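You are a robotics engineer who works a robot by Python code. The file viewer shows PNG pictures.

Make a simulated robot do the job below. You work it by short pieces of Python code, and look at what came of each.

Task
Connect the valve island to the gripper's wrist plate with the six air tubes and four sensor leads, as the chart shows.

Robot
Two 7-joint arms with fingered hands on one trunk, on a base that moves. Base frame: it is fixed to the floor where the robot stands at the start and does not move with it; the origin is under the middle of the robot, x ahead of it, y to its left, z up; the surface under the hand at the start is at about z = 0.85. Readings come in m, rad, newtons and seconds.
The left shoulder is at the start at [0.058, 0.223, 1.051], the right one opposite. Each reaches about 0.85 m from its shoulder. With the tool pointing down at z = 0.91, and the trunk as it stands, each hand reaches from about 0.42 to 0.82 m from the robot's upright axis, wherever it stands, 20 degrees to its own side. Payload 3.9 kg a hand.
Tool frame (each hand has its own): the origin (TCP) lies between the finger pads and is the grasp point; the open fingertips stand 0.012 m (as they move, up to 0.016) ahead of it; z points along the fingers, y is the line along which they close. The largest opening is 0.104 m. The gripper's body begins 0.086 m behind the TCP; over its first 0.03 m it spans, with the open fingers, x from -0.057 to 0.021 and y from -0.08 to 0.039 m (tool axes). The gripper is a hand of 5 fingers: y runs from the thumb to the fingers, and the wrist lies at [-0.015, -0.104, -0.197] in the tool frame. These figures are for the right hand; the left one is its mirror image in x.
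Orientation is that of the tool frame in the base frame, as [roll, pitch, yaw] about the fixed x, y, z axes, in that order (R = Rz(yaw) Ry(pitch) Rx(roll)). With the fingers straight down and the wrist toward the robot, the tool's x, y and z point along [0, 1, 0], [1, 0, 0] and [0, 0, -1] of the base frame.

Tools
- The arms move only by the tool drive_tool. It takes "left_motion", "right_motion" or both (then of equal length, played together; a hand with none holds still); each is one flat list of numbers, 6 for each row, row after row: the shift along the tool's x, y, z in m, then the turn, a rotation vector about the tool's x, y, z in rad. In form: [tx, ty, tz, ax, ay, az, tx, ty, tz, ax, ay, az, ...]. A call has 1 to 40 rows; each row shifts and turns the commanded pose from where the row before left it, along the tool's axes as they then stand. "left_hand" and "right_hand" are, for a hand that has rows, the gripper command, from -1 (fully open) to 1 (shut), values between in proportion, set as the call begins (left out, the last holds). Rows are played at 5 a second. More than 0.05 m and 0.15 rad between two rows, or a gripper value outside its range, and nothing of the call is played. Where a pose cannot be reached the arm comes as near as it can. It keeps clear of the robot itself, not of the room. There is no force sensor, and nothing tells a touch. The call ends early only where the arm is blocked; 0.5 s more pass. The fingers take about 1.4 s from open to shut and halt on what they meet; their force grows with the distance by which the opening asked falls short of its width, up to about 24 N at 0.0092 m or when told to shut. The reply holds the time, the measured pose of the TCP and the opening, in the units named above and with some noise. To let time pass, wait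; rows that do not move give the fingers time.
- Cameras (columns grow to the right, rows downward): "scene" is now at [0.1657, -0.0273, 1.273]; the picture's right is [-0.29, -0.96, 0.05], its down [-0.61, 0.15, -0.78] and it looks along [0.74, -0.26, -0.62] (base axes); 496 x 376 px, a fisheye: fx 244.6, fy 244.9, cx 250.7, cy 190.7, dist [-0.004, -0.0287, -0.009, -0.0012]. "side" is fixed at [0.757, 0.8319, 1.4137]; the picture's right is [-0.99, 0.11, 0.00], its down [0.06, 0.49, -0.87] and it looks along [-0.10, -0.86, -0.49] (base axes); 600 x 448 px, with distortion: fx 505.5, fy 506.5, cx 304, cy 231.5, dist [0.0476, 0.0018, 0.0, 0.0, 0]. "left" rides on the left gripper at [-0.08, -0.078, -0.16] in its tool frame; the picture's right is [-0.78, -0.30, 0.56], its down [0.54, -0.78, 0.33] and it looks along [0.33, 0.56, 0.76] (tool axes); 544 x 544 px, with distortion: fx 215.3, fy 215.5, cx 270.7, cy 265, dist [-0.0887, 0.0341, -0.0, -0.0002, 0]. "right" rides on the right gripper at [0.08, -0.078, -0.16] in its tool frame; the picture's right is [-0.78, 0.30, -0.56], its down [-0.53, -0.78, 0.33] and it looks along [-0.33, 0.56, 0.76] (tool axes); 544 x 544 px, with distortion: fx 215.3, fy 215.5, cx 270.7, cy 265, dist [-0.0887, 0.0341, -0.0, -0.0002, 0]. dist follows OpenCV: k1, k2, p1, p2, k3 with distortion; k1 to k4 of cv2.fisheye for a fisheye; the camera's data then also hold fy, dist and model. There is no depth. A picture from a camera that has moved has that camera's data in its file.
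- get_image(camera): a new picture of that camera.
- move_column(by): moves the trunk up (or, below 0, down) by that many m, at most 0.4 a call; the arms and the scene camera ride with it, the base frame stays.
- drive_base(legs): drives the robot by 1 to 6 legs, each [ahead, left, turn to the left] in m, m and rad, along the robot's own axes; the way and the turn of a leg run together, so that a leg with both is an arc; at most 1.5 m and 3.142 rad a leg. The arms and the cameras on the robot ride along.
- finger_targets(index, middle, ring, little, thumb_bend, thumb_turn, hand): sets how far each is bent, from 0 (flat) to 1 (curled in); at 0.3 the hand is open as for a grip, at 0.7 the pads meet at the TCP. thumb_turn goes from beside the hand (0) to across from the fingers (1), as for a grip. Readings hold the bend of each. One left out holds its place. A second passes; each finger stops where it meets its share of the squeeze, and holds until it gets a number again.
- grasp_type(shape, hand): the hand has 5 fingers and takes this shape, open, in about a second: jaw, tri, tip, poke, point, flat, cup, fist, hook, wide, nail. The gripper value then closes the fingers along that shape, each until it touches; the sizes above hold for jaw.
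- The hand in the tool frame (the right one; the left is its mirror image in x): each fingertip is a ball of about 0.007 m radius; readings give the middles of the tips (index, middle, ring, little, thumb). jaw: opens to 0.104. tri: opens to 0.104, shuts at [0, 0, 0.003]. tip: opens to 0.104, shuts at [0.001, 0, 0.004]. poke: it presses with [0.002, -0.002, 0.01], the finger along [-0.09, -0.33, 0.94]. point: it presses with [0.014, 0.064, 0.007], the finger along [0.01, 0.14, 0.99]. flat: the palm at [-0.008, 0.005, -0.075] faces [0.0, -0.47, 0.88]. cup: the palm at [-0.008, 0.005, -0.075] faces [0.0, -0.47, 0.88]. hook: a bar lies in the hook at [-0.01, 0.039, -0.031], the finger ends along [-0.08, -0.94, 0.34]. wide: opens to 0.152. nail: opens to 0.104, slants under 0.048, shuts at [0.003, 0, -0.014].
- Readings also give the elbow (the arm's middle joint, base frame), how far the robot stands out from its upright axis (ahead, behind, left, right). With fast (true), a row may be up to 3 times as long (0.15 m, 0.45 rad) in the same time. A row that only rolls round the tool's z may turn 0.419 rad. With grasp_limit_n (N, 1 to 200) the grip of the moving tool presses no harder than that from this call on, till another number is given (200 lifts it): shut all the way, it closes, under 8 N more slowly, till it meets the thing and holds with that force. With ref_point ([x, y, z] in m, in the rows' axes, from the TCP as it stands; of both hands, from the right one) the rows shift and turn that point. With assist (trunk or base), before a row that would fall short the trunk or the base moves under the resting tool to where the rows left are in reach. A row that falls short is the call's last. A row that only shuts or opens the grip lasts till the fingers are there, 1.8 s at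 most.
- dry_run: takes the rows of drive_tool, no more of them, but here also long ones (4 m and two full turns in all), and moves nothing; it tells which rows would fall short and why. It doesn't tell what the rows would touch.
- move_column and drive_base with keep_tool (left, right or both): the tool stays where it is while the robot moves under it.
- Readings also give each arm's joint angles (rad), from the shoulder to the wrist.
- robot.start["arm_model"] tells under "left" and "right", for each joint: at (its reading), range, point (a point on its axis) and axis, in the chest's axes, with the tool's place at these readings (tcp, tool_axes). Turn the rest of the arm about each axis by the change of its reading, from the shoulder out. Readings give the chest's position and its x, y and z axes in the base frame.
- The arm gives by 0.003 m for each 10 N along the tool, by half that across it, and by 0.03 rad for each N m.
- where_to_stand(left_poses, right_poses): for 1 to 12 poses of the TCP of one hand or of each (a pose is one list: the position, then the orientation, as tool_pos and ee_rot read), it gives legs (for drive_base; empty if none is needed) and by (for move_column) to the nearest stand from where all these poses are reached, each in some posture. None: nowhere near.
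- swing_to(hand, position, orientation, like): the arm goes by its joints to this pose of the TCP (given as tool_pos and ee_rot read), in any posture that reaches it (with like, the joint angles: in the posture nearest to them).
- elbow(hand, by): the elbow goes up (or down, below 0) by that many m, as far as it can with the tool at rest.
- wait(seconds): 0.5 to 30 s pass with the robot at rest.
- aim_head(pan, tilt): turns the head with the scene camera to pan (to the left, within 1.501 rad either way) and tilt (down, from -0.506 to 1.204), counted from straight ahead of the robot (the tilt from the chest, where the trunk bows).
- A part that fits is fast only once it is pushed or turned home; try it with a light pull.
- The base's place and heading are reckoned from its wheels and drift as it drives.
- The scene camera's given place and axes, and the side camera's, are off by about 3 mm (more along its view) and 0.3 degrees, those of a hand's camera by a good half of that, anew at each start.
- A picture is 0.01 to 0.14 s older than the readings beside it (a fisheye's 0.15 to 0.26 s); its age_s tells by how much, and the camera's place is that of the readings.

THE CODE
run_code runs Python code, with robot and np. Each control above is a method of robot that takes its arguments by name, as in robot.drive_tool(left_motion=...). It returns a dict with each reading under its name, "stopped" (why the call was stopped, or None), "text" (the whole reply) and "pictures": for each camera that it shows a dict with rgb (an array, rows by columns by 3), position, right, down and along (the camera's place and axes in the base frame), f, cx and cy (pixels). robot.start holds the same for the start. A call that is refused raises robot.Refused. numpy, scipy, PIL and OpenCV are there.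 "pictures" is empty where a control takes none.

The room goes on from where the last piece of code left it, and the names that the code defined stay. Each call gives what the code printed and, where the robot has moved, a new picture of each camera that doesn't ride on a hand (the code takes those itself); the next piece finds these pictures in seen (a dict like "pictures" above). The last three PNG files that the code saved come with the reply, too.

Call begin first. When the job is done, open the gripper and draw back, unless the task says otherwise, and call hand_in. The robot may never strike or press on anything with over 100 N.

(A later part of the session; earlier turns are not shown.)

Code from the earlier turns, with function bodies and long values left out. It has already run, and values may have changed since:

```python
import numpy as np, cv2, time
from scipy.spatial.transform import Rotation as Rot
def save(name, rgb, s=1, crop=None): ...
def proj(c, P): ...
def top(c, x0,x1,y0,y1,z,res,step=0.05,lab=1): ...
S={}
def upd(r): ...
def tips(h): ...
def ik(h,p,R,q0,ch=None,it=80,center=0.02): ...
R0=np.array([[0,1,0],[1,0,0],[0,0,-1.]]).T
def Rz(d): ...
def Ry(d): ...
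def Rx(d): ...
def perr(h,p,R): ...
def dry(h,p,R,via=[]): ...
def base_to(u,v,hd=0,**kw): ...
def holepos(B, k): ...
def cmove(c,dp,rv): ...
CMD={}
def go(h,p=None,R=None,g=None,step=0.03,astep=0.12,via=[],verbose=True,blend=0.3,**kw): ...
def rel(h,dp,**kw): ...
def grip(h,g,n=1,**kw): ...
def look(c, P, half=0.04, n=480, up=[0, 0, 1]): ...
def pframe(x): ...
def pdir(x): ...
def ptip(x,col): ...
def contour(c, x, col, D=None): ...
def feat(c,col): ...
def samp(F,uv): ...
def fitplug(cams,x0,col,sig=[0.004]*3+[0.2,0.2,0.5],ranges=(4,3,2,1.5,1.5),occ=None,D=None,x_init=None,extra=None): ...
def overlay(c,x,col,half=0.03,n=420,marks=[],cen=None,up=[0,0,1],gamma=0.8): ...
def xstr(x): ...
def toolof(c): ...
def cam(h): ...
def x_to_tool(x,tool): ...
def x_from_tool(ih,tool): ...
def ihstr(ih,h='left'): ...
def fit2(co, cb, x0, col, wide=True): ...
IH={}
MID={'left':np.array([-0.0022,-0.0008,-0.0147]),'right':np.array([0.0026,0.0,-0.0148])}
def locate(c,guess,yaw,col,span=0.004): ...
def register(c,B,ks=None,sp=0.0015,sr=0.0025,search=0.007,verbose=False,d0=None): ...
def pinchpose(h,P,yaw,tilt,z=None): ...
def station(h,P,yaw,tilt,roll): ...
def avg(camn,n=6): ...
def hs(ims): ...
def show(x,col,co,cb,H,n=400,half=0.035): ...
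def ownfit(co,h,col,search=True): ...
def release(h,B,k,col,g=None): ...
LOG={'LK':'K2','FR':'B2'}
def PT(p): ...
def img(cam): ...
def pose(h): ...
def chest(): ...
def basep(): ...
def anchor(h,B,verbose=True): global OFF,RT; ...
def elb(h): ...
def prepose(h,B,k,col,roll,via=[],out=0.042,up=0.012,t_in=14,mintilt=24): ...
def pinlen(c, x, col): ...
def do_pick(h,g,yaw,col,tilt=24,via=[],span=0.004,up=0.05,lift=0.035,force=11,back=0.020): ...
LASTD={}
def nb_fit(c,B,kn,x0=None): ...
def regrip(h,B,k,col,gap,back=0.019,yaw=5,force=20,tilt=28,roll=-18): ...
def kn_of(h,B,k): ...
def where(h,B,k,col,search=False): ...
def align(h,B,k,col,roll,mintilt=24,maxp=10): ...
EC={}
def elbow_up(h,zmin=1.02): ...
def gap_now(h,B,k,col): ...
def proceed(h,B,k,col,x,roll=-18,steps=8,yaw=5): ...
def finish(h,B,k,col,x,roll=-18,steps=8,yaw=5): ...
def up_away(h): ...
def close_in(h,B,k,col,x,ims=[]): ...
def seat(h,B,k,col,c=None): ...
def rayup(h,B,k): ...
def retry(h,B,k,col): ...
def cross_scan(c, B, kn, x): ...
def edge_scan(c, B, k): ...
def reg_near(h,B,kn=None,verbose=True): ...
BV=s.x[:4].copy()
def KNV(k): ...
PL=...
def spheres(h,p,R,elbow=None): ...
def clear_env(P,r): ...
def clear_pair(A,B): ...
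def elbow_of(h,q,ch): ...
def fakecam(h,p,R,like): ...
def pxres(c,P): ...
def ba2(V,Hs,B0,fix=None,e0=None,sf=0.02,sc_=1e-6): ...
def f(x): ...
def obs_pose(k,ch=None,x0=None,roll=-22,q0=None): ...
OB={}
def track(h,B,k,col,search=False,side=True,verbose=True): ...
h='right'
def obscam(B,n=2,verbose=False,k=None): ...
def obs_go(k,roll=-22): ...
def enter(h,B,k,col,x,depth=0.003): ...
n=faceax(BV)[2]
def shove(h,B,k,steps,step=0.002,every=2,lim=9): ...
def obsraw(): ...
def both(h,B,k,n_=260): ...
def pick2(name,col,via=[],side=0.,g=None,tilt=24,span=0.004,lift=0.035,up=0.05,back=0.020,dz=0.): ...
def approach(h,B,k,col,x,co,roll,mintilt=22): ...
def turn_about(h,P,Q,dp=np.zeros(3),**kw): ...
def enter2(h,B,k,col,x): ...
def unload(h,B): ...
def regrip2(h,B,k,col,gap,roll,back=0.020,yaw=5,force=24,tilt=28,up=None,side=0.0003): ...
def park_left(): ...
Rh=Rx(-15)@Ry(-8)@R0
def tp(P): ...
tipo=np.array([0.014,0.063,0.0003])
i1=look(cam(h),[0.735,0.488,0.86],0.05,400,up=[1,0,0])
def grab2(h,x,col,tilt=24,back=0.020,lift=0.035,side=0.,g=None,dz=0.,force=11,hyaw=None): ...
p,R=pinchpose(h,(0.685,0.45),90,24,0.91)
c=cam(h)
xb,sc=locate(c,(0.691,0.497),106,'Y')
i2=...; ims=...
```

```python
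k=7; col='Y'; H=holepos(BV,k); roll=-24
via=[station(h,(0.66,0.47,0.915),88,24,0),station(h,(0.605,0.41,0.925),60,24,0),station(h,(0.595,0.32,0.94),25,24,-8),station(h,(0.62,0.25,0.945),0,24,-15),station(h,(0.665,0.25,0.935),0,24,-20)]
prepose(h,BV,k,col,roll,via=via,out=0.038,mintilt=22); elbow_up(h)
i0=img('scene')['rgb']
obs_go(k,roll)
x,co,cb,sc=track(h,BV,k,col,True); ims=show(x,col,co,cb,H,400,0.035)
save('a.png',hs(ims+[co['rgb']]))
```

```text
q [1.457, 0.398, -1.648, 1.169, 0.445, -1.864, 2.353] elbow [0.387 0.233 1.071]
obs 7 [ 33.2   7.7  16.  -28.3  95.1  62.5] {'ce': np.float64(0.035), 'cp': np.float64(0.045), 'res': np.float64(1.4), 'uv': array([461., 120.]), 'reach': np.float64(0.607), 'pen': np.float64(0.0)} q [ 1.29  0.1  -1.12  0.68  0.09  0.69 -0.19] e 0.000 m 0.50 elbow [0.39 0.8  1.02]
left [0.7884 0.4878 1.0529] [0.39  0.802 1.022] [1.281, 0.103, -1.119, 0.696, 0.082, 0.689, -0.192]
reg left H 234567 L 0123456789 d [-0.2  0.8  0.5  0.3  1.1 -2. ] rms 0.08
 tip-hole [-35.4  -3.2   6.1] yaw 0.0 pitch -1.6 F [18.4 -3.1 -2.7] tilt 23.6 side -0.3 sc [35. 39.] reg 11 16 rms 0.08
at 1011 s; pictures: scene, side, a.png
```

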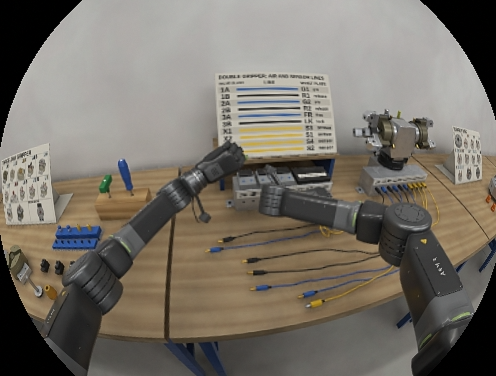

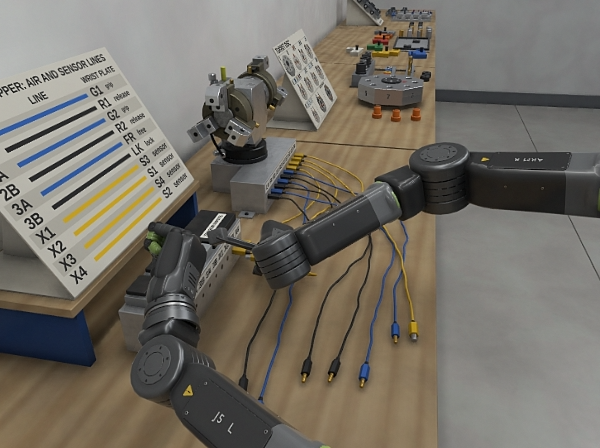

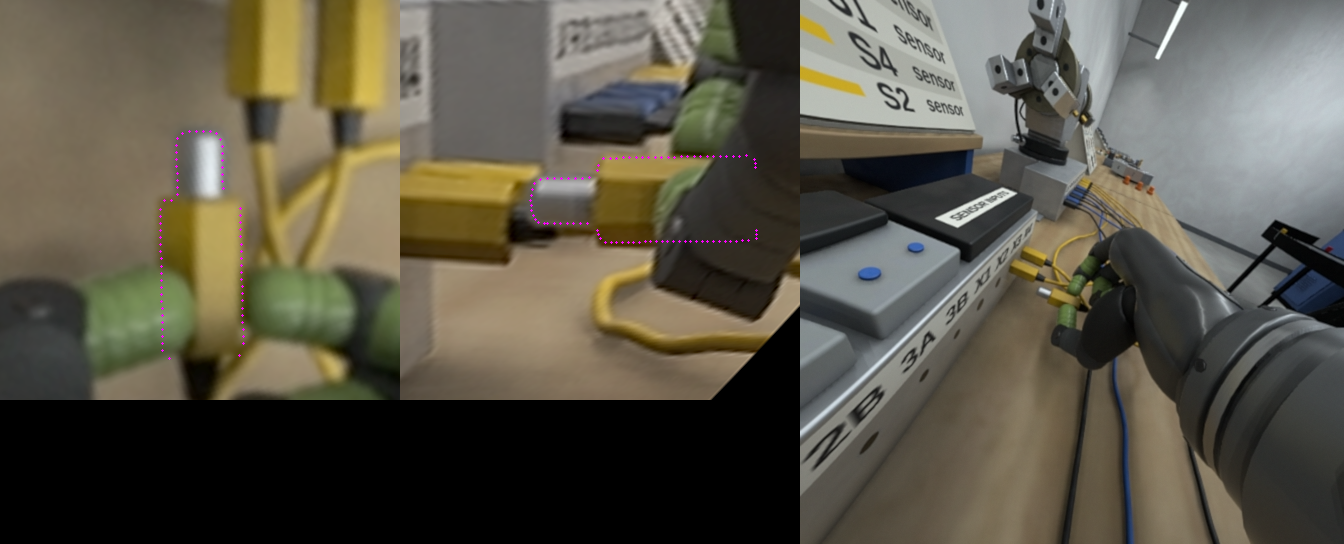

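```python
x,ims=approach(h,BV,k,col,x,co,roll,mintilt=26)
print('EC',np.round(EC[h][0]*1000,1))
save('a.png',hs(ims),2)
```

```text
tip-hole [-28.6   0.9   6.3] yaw -1.7 pitch 1.5 F [18.6 -3.2 -2.8] tilt 24.4 side 0.5 sc [41. 37.] reg 12 16 rms 0.09
 tip-hole [-16.6   1.9   1.5] yaw 3.2 pitch 4.5 F [18.8 -3.3 -2.8] tilt 19.7 side -2.7 sc [39. 30.] reg 12 16 rms 0.14
 tip-hole [-11.3  -0.1  -0.2] yaw -1.3 pitch 1.2 F [18.4 -3.8 -3.9] tilt 24.6 side 0.0 sc [36. 10.] reg 0 16 rms 0.20
 tip-hole [-3.  -3.9 -3.4] yaw -10.4 pitch -6.2 F [17.2 -2.4 -1.8] tilt 35.0 side 5.3 sc [32.  1.] reg 0 16 rms 0.38
EC [ 0.1 -0.6  0.4]
at 1015 s; pictures: scene, side, a.png
```

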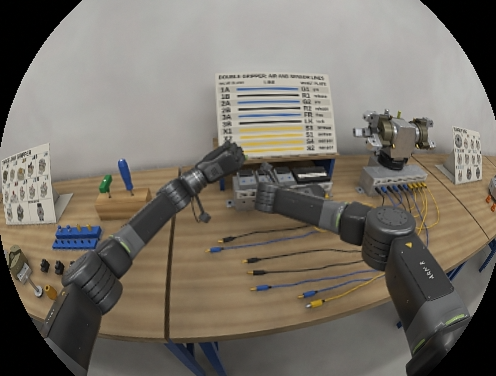

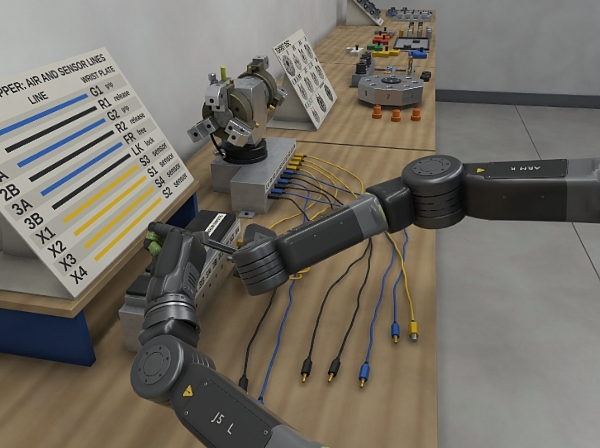

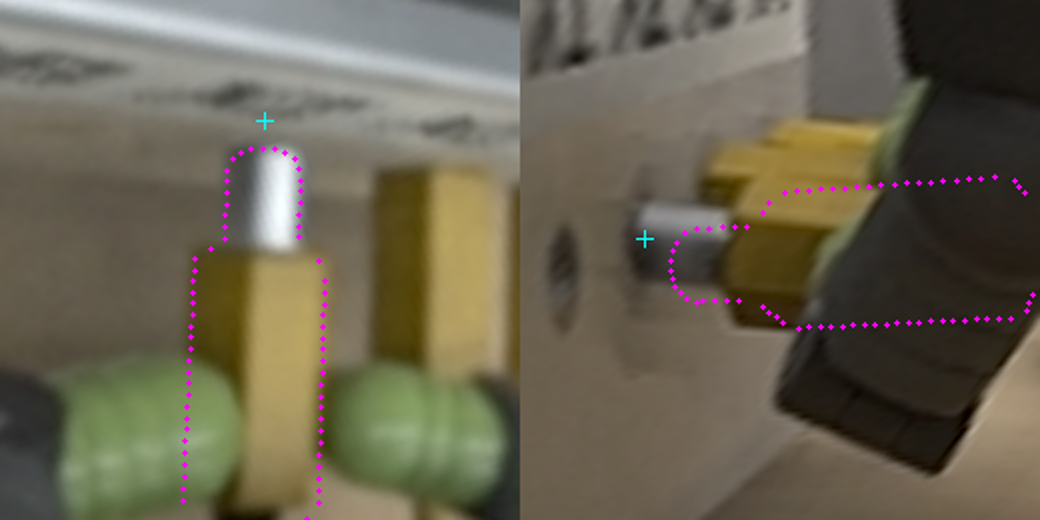

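```python
c=reg_near(h,BV,8,True); print(c['n'],c.get('lm'),np.round(LASTD[h]*1000,1))
open('lib32.py','w').write('''
def scan(c,x,col,span=0.004,ax=None):
    Q,N,K=contour(c,x,col); Pw=x[:3]+Q@pframe(x).T; f=feat(c,col); m=Q[:,0]>-0.012; Pw,N,K=Pw[m],N[m],K[m]; best=(-1e9,)
    for a in np.arange(-span,span+1e-6,0.0005):
        for b in np.arange(-span,span+1e-6,0.0005):
            uv=proj(c,Pw+[a,0,b]); U=np.stack([uv-N,uv+N],1); pr=np.where(K[:,None]==0,samp(f[0],U),samp(f[1],U))
            v=np.clip(pr[:,0]-pr[:,1],-20,25).sum()-3*(a*a+b*b)*1e6
            if v>best[0]: best=(v,a,b)
    return best
def track(h,B,k,col,search=False,side=True,verbose=True):
    H=holepos(B,k); co=reg_near(h,B,kn_of(h,B,k),False); cb=obscam(B); tl=toolof(co); du=0
    if search:
        fam,sc,tl,m=ownfit(co,h,col,True); x,sc=fit2(co,cb,fam(0.),col,True)
    else:
        x0=x_from_tool(IH[h],tl); r0=x0[:3]-co['position']; r0/=np.linalg.norm(r0); d0=pdir(x0); q=r0-d0*(r0@d0); q/=np.linalg.norm(q)
        x1,_=fitplug([co],x0,col,sig=[0.003]*3+[0.2,0.2,0.3],ranges=(3,2,1.5),extra=lambda z: np.array([(z[:3]-x0[:3])@r0/0.00003,(pdir(z)-d0)@q/0.001]))
        v,a,b=scan(cb,x1,col); s=b/r0[2]; x2=x1.copy(); x2[:3]+=r0*s*0.7
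        xb,_=fitplug([cb],x1+np.r_[a,0,b,0,0,0],col,sig=[0.001,0.00005,0.001,0.005,0.03,0.05],ranges=(2,1.5)); du=xb[0]-x2[0]
        co=cmove(co,np.array([du,0,0]),np.zeros(3)); x2[0]+=du; tl=toolof(co)
        x,sc=fitplug([co,cb],x2,col,sig=[0.001,0.0007,0.0007,0.03,0.03,0.1],ranges=(2,1.5,1.5))
    IH[h]=x_to_tool(x,tl)
    if verbose: print(' tip-hole',np.round((ptip(x,col)-H)*1000,1),'yaw %.1f pitch %.1f'%tuple(np.degrees(x[3:5])),ihstr(IH[h],h)[8:],'sc',np.round(sc),'reg',co['n'],'du %.1f'%(du*1000),'rms %.2f'%cb.get('rms',9))
    return x,co,cb,sc
''')
exec(open('lib32.py').read())
t=np.radians(23.5); d=np.array([np.cos(t),0,np.sin(t)]); Rp=IH[h][1]; ax=np.cross(Rp[:,0],d); IH[h]=(np.array([0.0186,-0.0033,-0.0029]),Rot.from_rotvec(ax).as_matrix()@Rp)
x,co,cb,sc=track(h,BV,k,col); x,co,cb,sc=track(h,BV,k,col)
save('a.png',hs(show(x,col,co,cb,H,500,0.025)))
```

```text
reg: nothing found
 landmark shift across -0.6 along -1.9 ref [ 0.4 -1.9]
0 (np.float64(-0.0005999999999999985), np.float64(-0.001900000000000005)) [ 0.6 -0.1  0.1 -4.7  4.3 -2.6]
 tip-hole [ 0.6  0.5 -0.2] yaw -0.5 pitch 1.4 F [17.8 -3.8 -4.3] tilt 24.0 side -0.6 sc [26.  8.] reg 0 du 3.8 rms 0.38
 tip-hole [ 0.4  0.6 -0.2] yaw -0.4 pitch 1.5 F [17.9 -3.8 -4.2] tilt 23.8 side -0.6 sc [26.  9.] reg 0 du 3.8 rms 0.38
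at 1015 s; pictures: a.png
```

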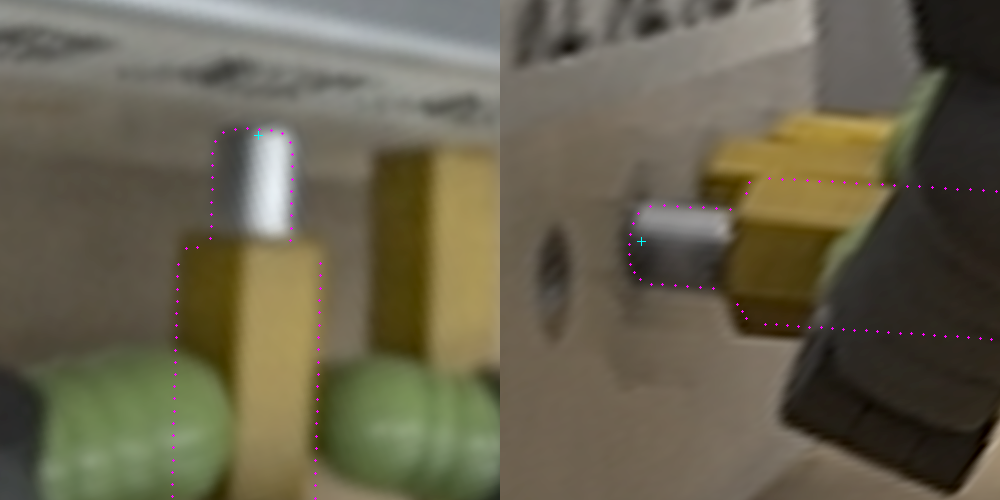

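```python
rel(h,[-0.002,-0.0004,0.0002],verbose=False); rel(h,n*0.006,step=0.0015,verbose=False)
print(np.round(perr(h,*CMD[h])[0],1))
save('a.png',both(h,BV,k,450))
```

```text
[ 0.3 -1.3 -0.1]
at 1017 s; pictures: scene, side, a.png
```

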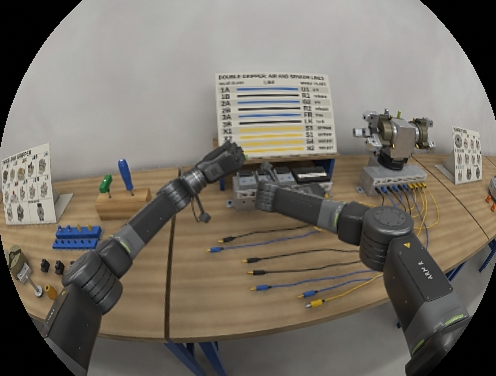

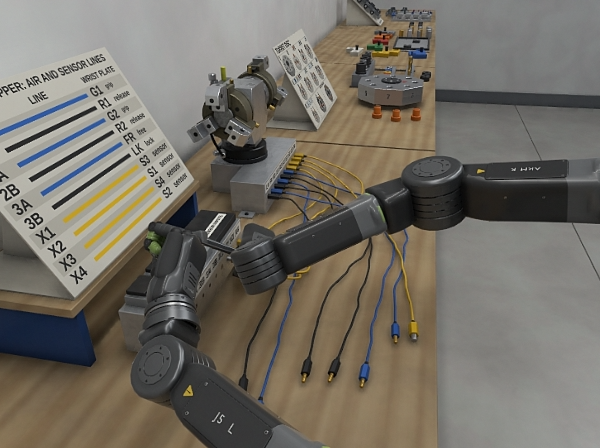

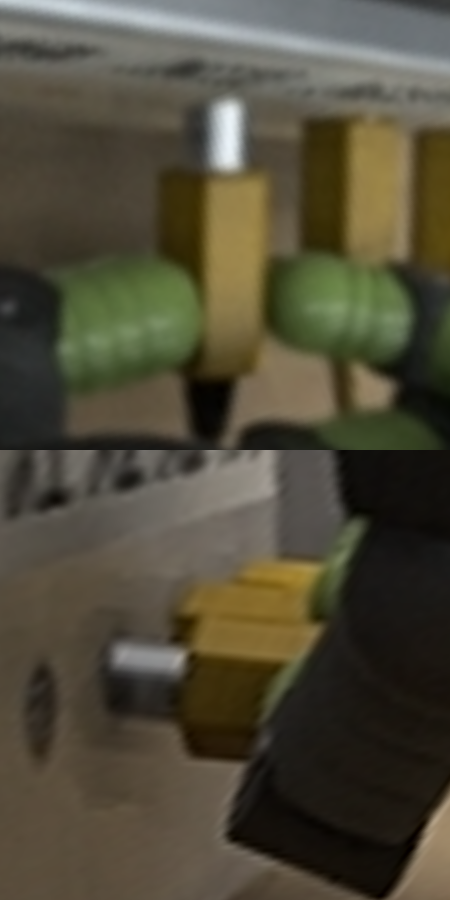

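```python
grip(h,1,n=2,grasp_limit_n=18)
ims=shove(h,BV,k,3,every=1,lim=5)
save('a.png',hs(ims),1.4)
```

```text
grip 1 w 0.0073 index [ 0.0056  0.0098 -0.0129] thumb [ 0.0024 -0.0144 -0.0147]
lag,thumb offset [(1.8, -3.2), (3.4, -3.2), (2.7, -3.2)]
at 1019 s; pictures: scene, side, a.png
```

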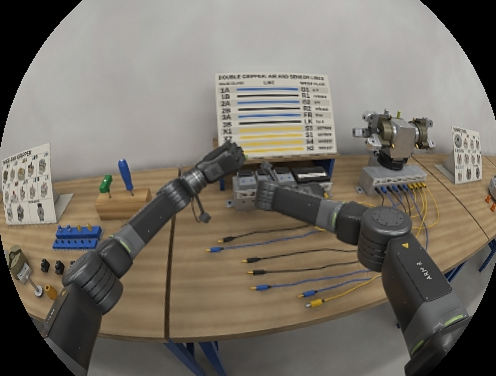

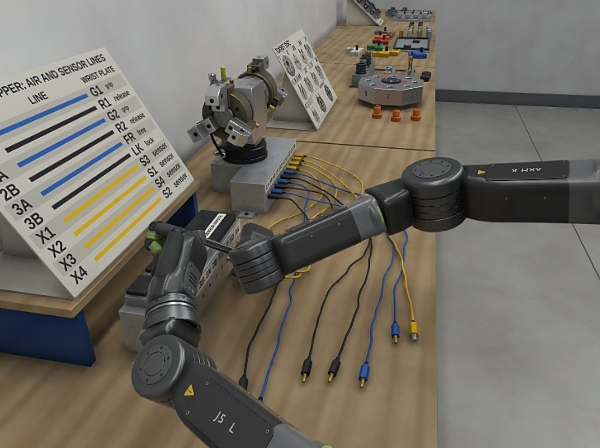

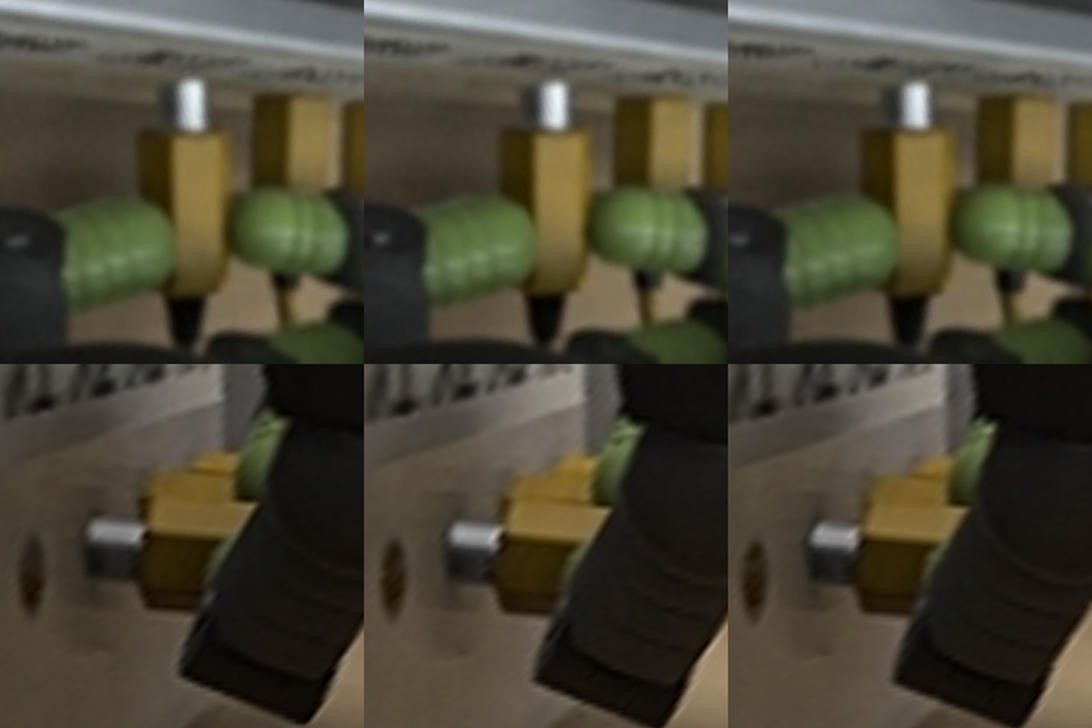

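```python
unload(h,BV); OFFH=np.zeros(3)
ims=regrip2(h,BV,k,col,0.0068,roll,side=-0.0007)
ims+=shove(h,BV,k,9,every=2)
save('a.png',hs(ims),1.0)
```

```text
grip 0.52 w 0.0261 index [ 0.002   0.0204 -0.0136] thumb [ 0.0017 -0.0212 -0.0146]
grip 1 w 0.0084 index [ 0.0033  0.0098 -0.0143] thumb [ 0.0026 -0.0158 -0.0138]
lag,thumb offset [(1.3, -0.3), (3.0, -1.2), (4.8, -1.2), (5.3, -1.6), (4.8, -4.1), (6.2, -3.5), (6.4, -4.6), (6.6, -6.8), (7.2, -6.8)]
at 1030 s; pictures: scene, side, a.png
```

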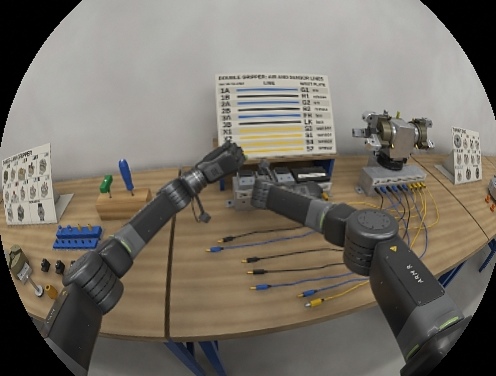

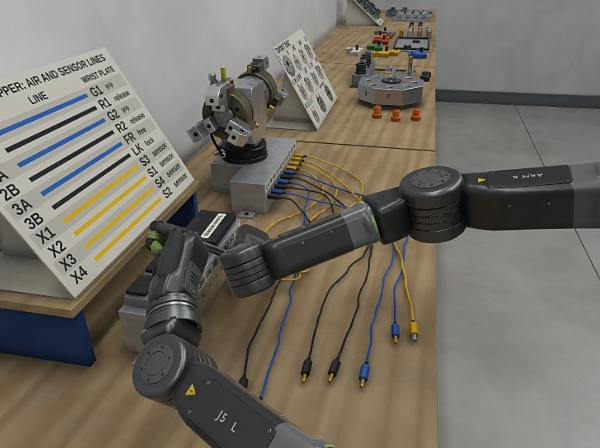

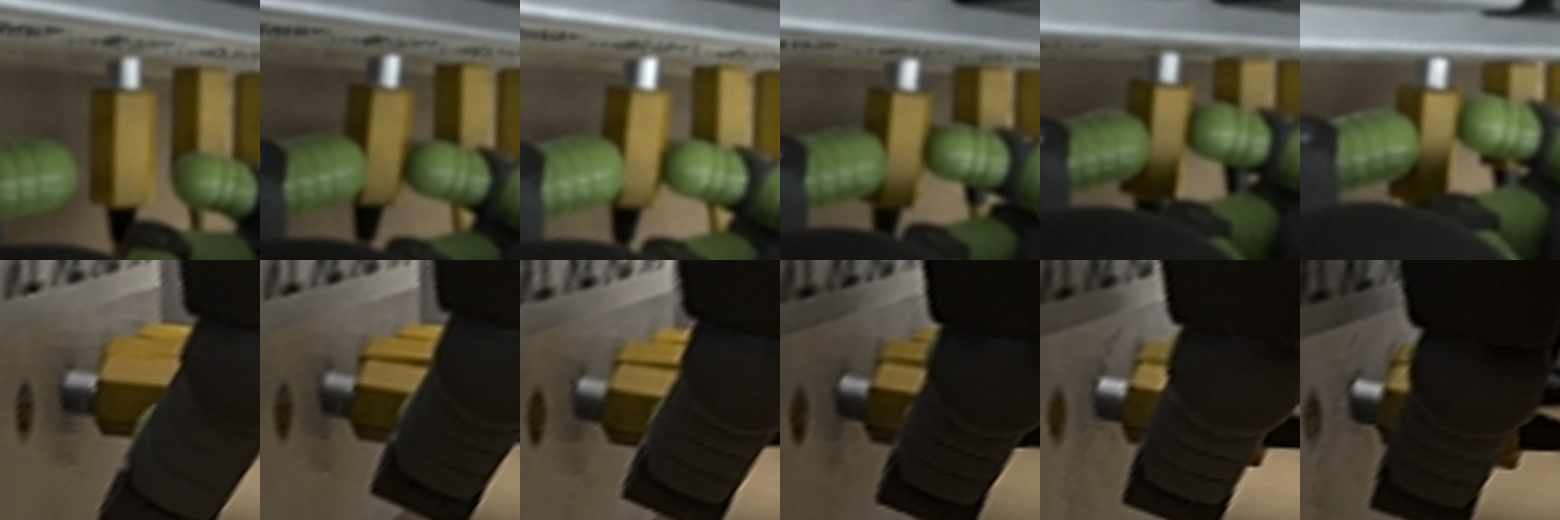

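```python
unload(h,BV)
ims=regrip2(h,BV,k,col,0.0068,roll,side=0.0018,up=0.0035,back=0.021)
ims.append(both(h,BV,k))
save('a.png',hs(ims),1.8)
```

```text
grip 0.52 w 0.0268 index [ 0.0014  0.0205 -0.015 ] thumb [ 0.0023 -0.0204 -0.015 ]
grip 1 w 0.0072 index [ 0.0024  0.0098 -0.0127] thumb [ 0.0021 -0.0148 -0.0134]
at 1036 s; pictures: scene, side, a.png
```

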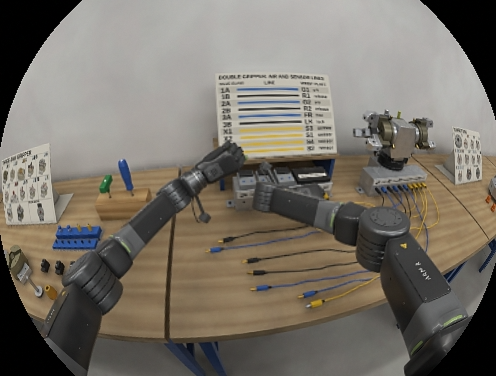

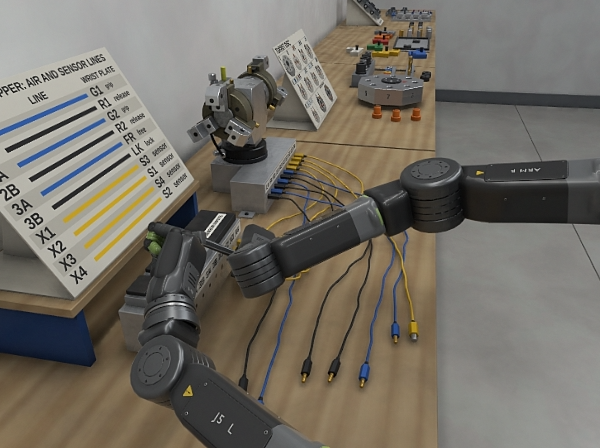

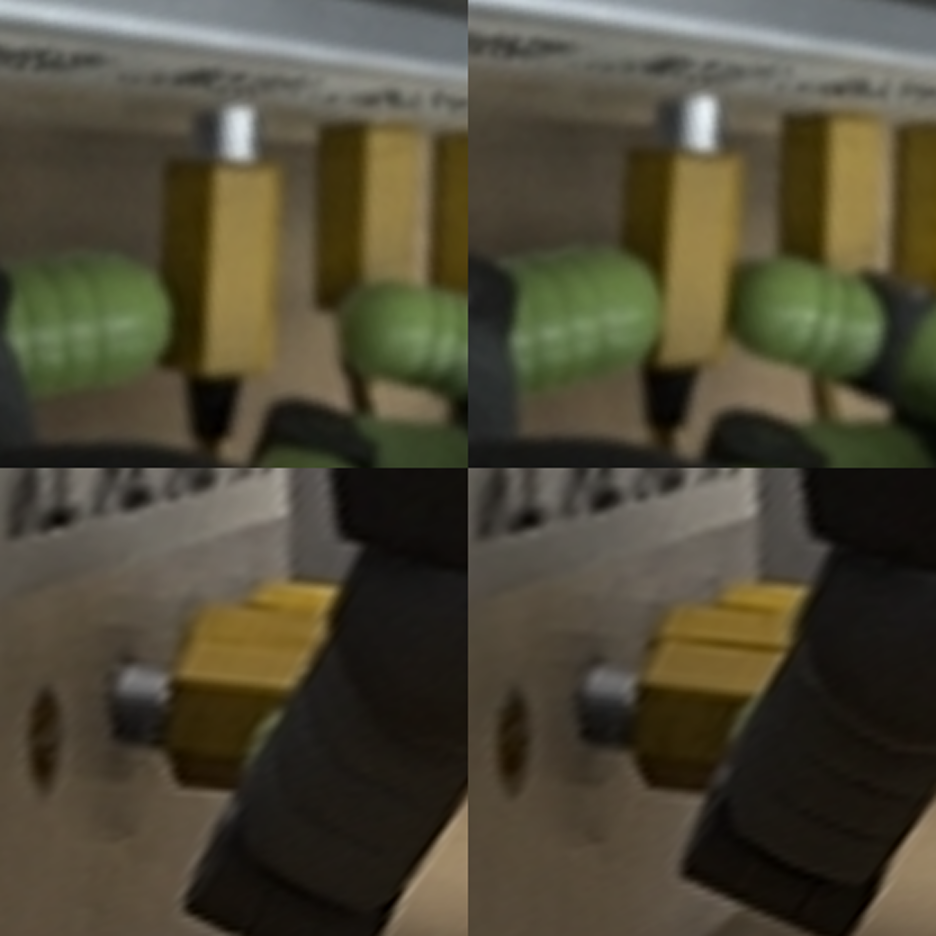

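```python
rel(h,[0,-0.0012,0.001],verbose=False)
ims=[both(h,BV,k)]+shove(h,BV,k,8,every=2)
save('a.png',hs(ims),1.2)
```

```text
lag,thumb offset [(1.6, -0.3), (2.3, -0.3), (2.8, -1.9), (4.3, -4.1), (3.6, -3.6), (3.5, -2.5), (3.9, -2.0), (6.3, -3.6)]
at 1041 s; pictures: scene, side, a.png
```

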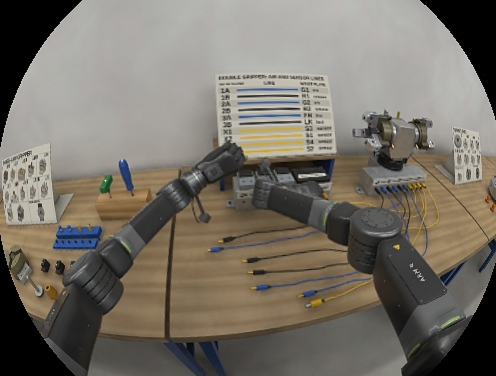

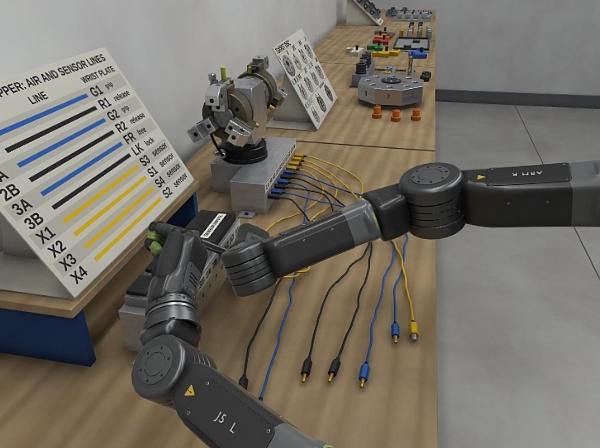

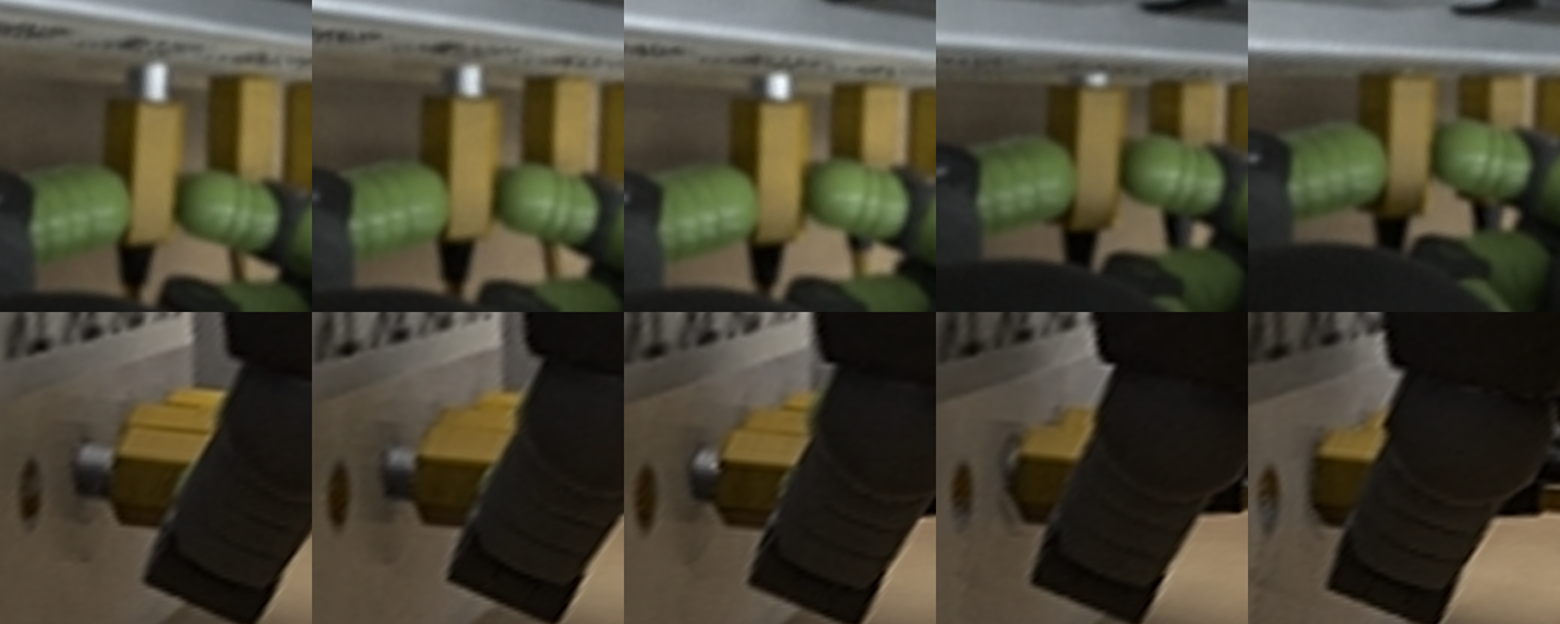

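```python
im=release(h,BV,k,col); LOG.append(('X2','Y1')) if isinstance(LOG,list) else LOG.update({'X2':'Y1'})
ob=look(obsraw(),H-n*0.015,0.035,420)
park_left()
p,R=station(h,(0.60,0.30,1.03),60,15,0); go(h,p,R,verbose=False)
c=register(cam(h),BV,verbose=True)
save('a.png',hs([im,ob])); save('b.png',top(c,0.36,0.80,0.1,0.66,0.856,0.0006,0.05,1))
cp,cR=chest(); b=basep()
for bu,bv in [(-0.05,0.62),(-0.10,0.62),(-0.15,0.62),(-0.10,0.72),(-0.05,0.75)]:
    ch=(cp+[bu-b[0],bv-b[1],0],cR); p,R=pinchpose(h,(0.405,0.357),94,24)
    q,e,m=ik(h,p,R,S['right_joint angles'],ch); print(bu,bv,np.round(q,2),round(e,3),round(m,2),np.round(elbow_of(h,q,ch),2))
```

```text
grip 1 w 0.0063 index [ 0.0028  0.0096 -0.0128] thumb [-0.0005 -0.0152 -0.014 ]
grip 0.5 w 0.0271 index [ 0.0028  0.0193 -0.0139] thumb [ 0.0023 -0.0218 -0.0151]
seat 7 gap mm 0.0 score 5 reg 11
left parked [0.6095 0.8072 1.1996] [0.207 1.093 1.091]
reg right H 0123456 L 0123456789 d [ 0.   1.6  0.3  0.5  1.1 -0.7] rms 0.1
-0.05 0.62 [ 1.02  1.31 -1.24  2.01  1.17 -0.64  0.85] 0.0 0.5 [0.07 0.09 1.08]
-0.1 0.62 [ 1.07  1.18 -1.22  1.83  1.26 -0.69  0.72] 0.0 0.69 [0.05 0.1  1.06]
-0.15 0.62 [ 1.11  1.05 -1.2   1.63  1.34 -0.74  0.59] 0.0 0.89 [0.04 0.12 1.05]
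-0.1 0.72 [ 0.99  1.3  -1.13  1.64  1.67 -0.67  0.23] 0.0 0.88 [0.02 0.19 1.08]
-0.05 0.75 [ 0.95  1.48 -1.19  1.74  1.83 -0.58  0.09] 0.0 0.78 [0.02 0.2  1.11]
at 1054 s; pictures: scene, side, a.png, b.png
```

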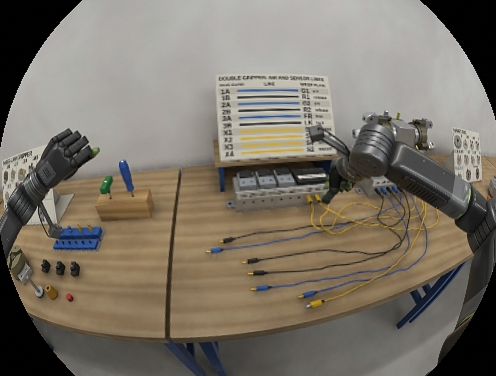

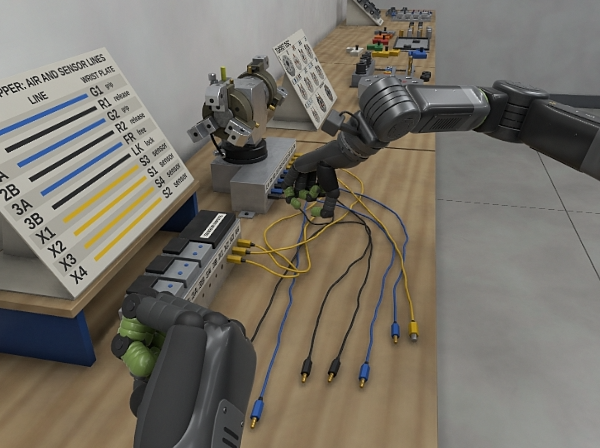

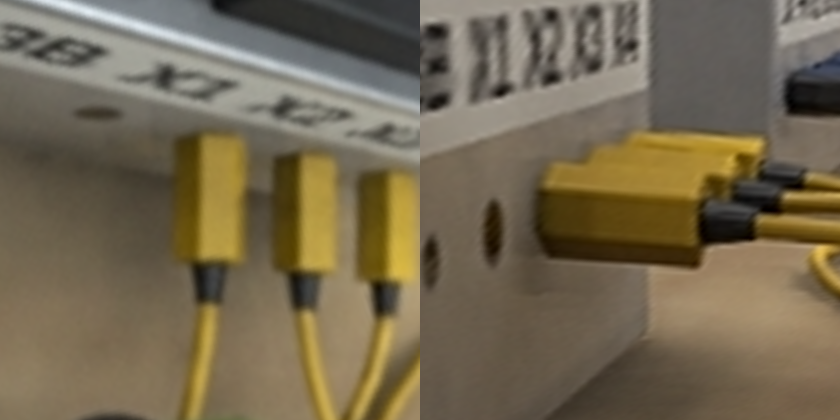

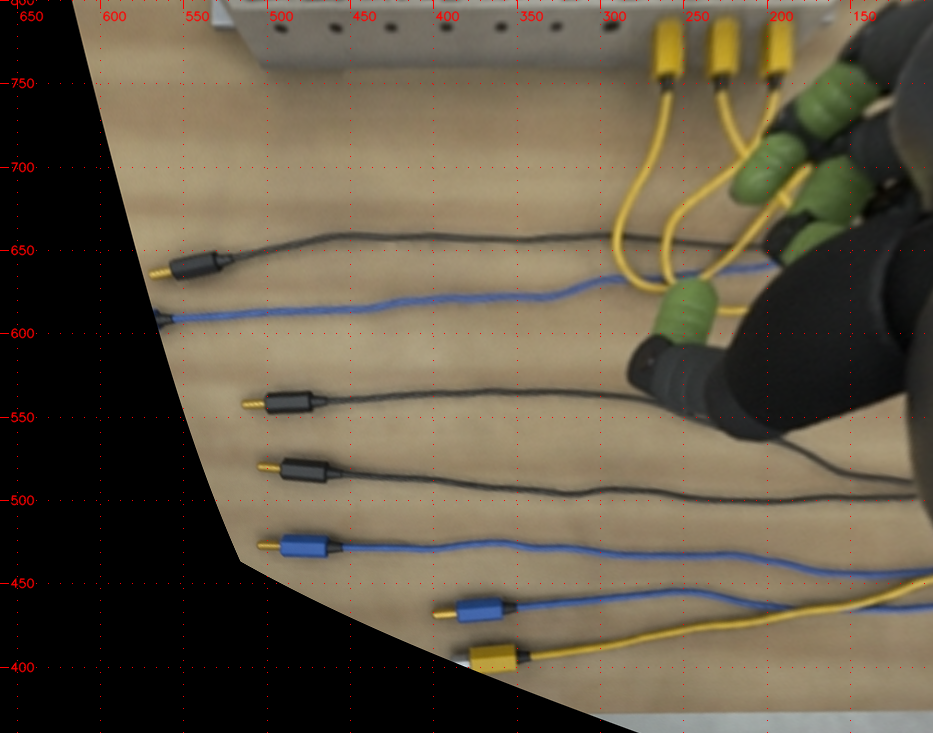

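```python
def rebase(u,v):
    base_to(u,v,0); CMD.clear(); LASTD.clear(); EC.clear(); OB.pop('ref',None)
rebase(-0.08,0.65)
p,R=station(h,(0.56,0.33,1.0),50,25,0); go(h,p,R,verbose=False); elbow_up(h)
c=anchor(h,BV)
p,R=pinchpose(h,(0.41,0.31),92,24,0.92); go(h,p,R,verbose=False)
c=cam(h); x4,s4=locate(c,PL['Y4'],94,'Y'); x3_,s3=locate(c,PL['B3'],94,'B'); print(xstr(x4),s4,xstr(x3_),s3)
upd(robot.grasp_type(shape='point',hand=h)); print(S['right_joint angles'],elb(h))
save('b.png',top(c,0.36,0.56,0.25,0.55,0.856,0.0004,0.05,1))
```

```text
base [-0.0795  0.655  -0.0012] None
reg right H 0123456 L 0123456789 d [ 0.4  0.1  1.6 -0.8  1.5 -0.3] rms 0.04
reg right H 0123456 L 0123456789 d [ 0.3  0.2  1.5 -0.8  1.1  0.1] rms 0.04
OFF [1.9 0.  0. ] base [-0.0794  0.6549 -0.0015]
reg right H 0123456 L 0123456789 d [ 0.   0.1  1.2 -0.6  0.   0.2] rms 0.04
F [404.8 375.9 856. ] yaw 95.4 pitch -0.1 roll -7 [67.1375] F [434. 384. 855.] yaw 94.1 pitch -0.0 roll 1 [84.9146]
[1.367, 1.4, -1.422, 1.831, 1.587, -0.707, 0.501] [0.027 0.108 1.115]
at 1061 s; pictures: scene, side, b.png
```

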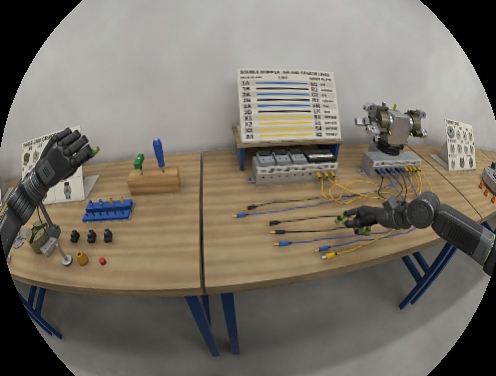

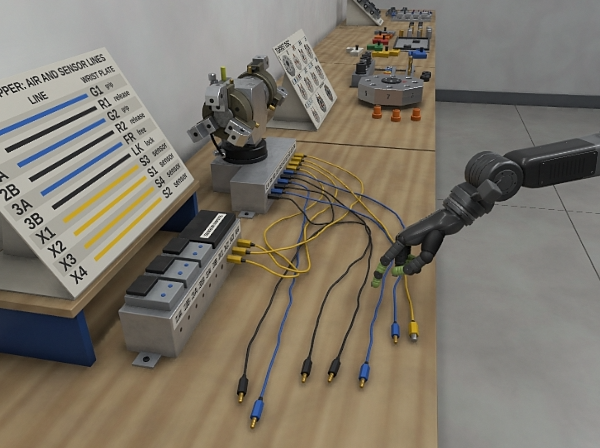

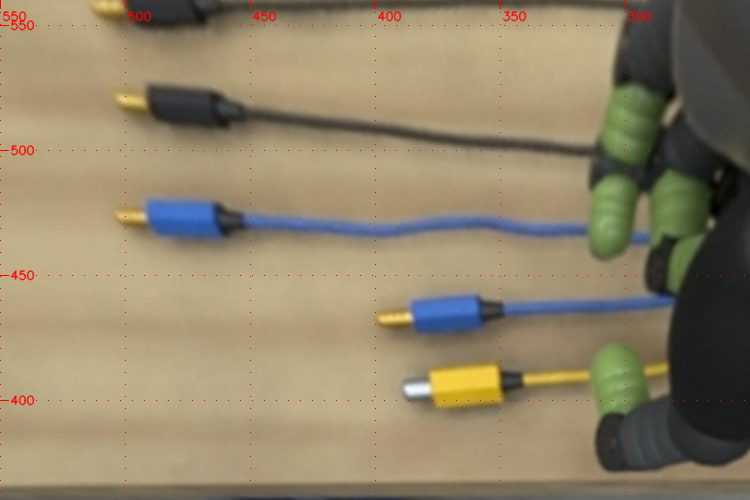

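```python
Rh=Rx(-15)@R0
print(dry(h,tp((0.421,0.371,0.859)),Rh,via=[(tp((0.421,0.371,0.90)),Rh)])[:200])
go(h,tp((0.4212,0.371,0.885)),Rh,via=[(tp((0.425,0.36,0.92)),Rh)],blend=0.5,verbose=False); print(tips(h)[0])
go(h,tp((0.4212,0.371,0.8595)),Rh,step=0.004,blend=0); print(tips(h)[0],S['right_fingertips'][0])
go(h,tp((0.442,0.371,0.8595)),Rh,step=0.004,blend=0); print(tips(h)[0])
rel(h,[-0.004,0,0.008],verbose=False); rel(h,[0,0,0.05],verbose=False)
p,R=pinchpose(h,(0.41,0.31),92,24,0.92); go(h,p,R,verbose=False)
upd(robot.grasp_type(shape='nail',hand=h)); grip(h,0.46,n=2)
c=cam(h); save('b.png',top(c,0.36,0.56,0.25,0.55,0.856,0.0004,0.05,1))
```

```text
every row is in reach
right fingertips at the last pose, as now bent (base frame): [[0.522, 0.211, 0.862], [0.45, 0.226, 0.917], [0.444, 0.214, 0.928], [0.44, 0.204, 0.933], [0.495, 0.232, 0.886]]
[0.423  0.3722 0.884 ]
right at [0.3591 0.3577 0.8638] err [0.9 0.2 0.4] [ 0.3 -0.1  0. ] w 0.0
[0.4219 0.3712 0.8593] [0.0142, 0.0628, 0.001]
right at [0.3789 0.3575 0.8643] err [-0.1 -0.   0.9] [ 0.3 -0.1  0. ] w 0.0
[0.4417 0.371  0.8598]
grip 0.46 w 0.0278 index [ 0.0022  0.0206 -0.0146] thumb [ 0.0025 -0.0214 -0.0149]
at 1073 s; pictures: scene, side, b.png
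```

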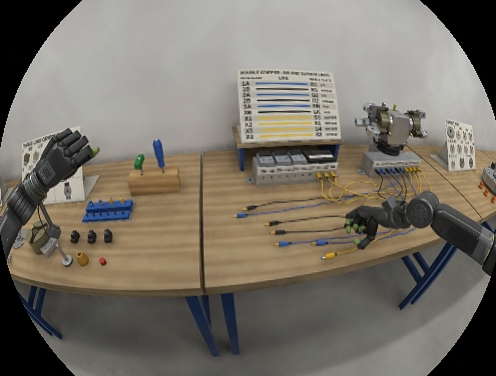

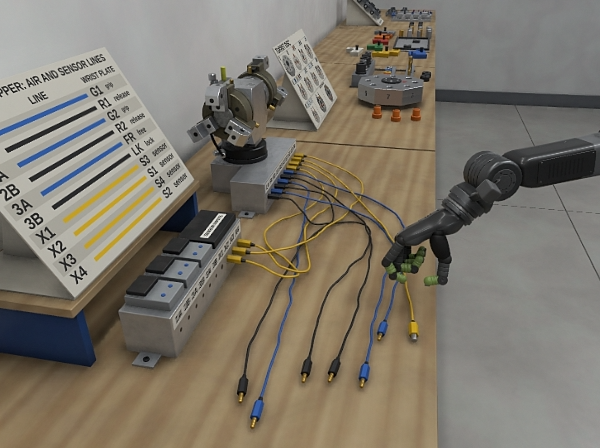

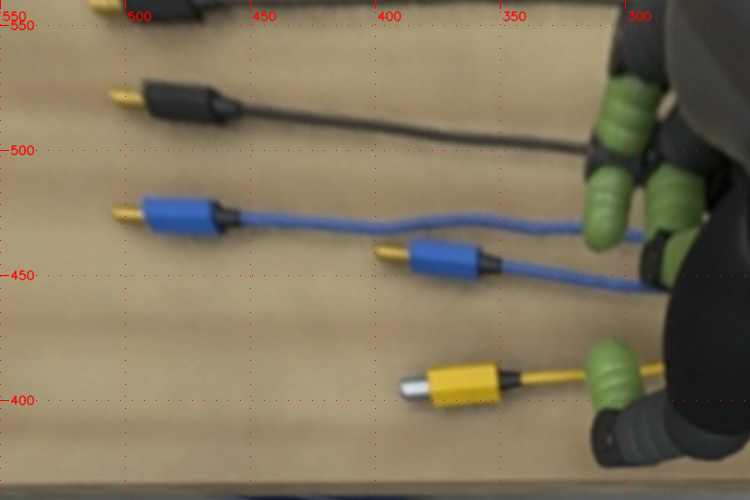

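```python
PL['B3']=(0.458,0.386,83); PL['Y4']=(0.405,0.376,95)
ok,ims=pick2('Y4','Y',g=0.46)
if ok:
    go(h,*station(h,(0.47,0.32,0.97),55,24,-5),via=[station(h,(0.42,0.345,0.95),88,24,0)],step=0.015,verbose=False)
    rebase(0.05,0.655); elbow_up(h)
    c=anchor(h,BV); print(S['right_grip_width'],pose(h)[0])
    m=c['tool'][0]+c['tool'][1]@MID[h]; ims.append(look(c,m,0.036,300,up=c['tool'][1][:,0]))
save('a.png',hs(ims),1.2)
```

```text
plug F [403.6 376.6 856. ] yaw 94.7 pitch -0.0 roll -8 score [70.]
down err [ 1.2 -0.6 -0.3] tips z [857.3 858.3]
grip 1 w 0.01 index [ 0.0047  0.0094 -0.0128] thumb [ 0.0034 -0.0166 -0.0147]
held w 0.0093
grip 1 w 0.0094 index [ 0.003   0.0105 -0.0142] thumb [ 0.0024 -0.0133 -0.0148]
base [0.0512 0.6474 0.0005] None
reg right H 0123456 L 0123456789 d [-1.5  0.2  0.5 -1.4 -2.  -0.6] rms 0.04
reg right H 0123456 L 0123456789 d [-0.3  0.3  0.7 -1.4 -1.2  0. ] rms 0.04
OFF [0.6 0.1 0. ] base [ 0.0503  0.6475 -0.    ]
reg right H 0123456 L 0123456789 d [-0.2  0.2  0.8 -1.1 -1.   0.2] rms 0.04
0.0094 [0.6032 0.323  0.9548]
at 1084 s; pictures: scene, side, a.png
```

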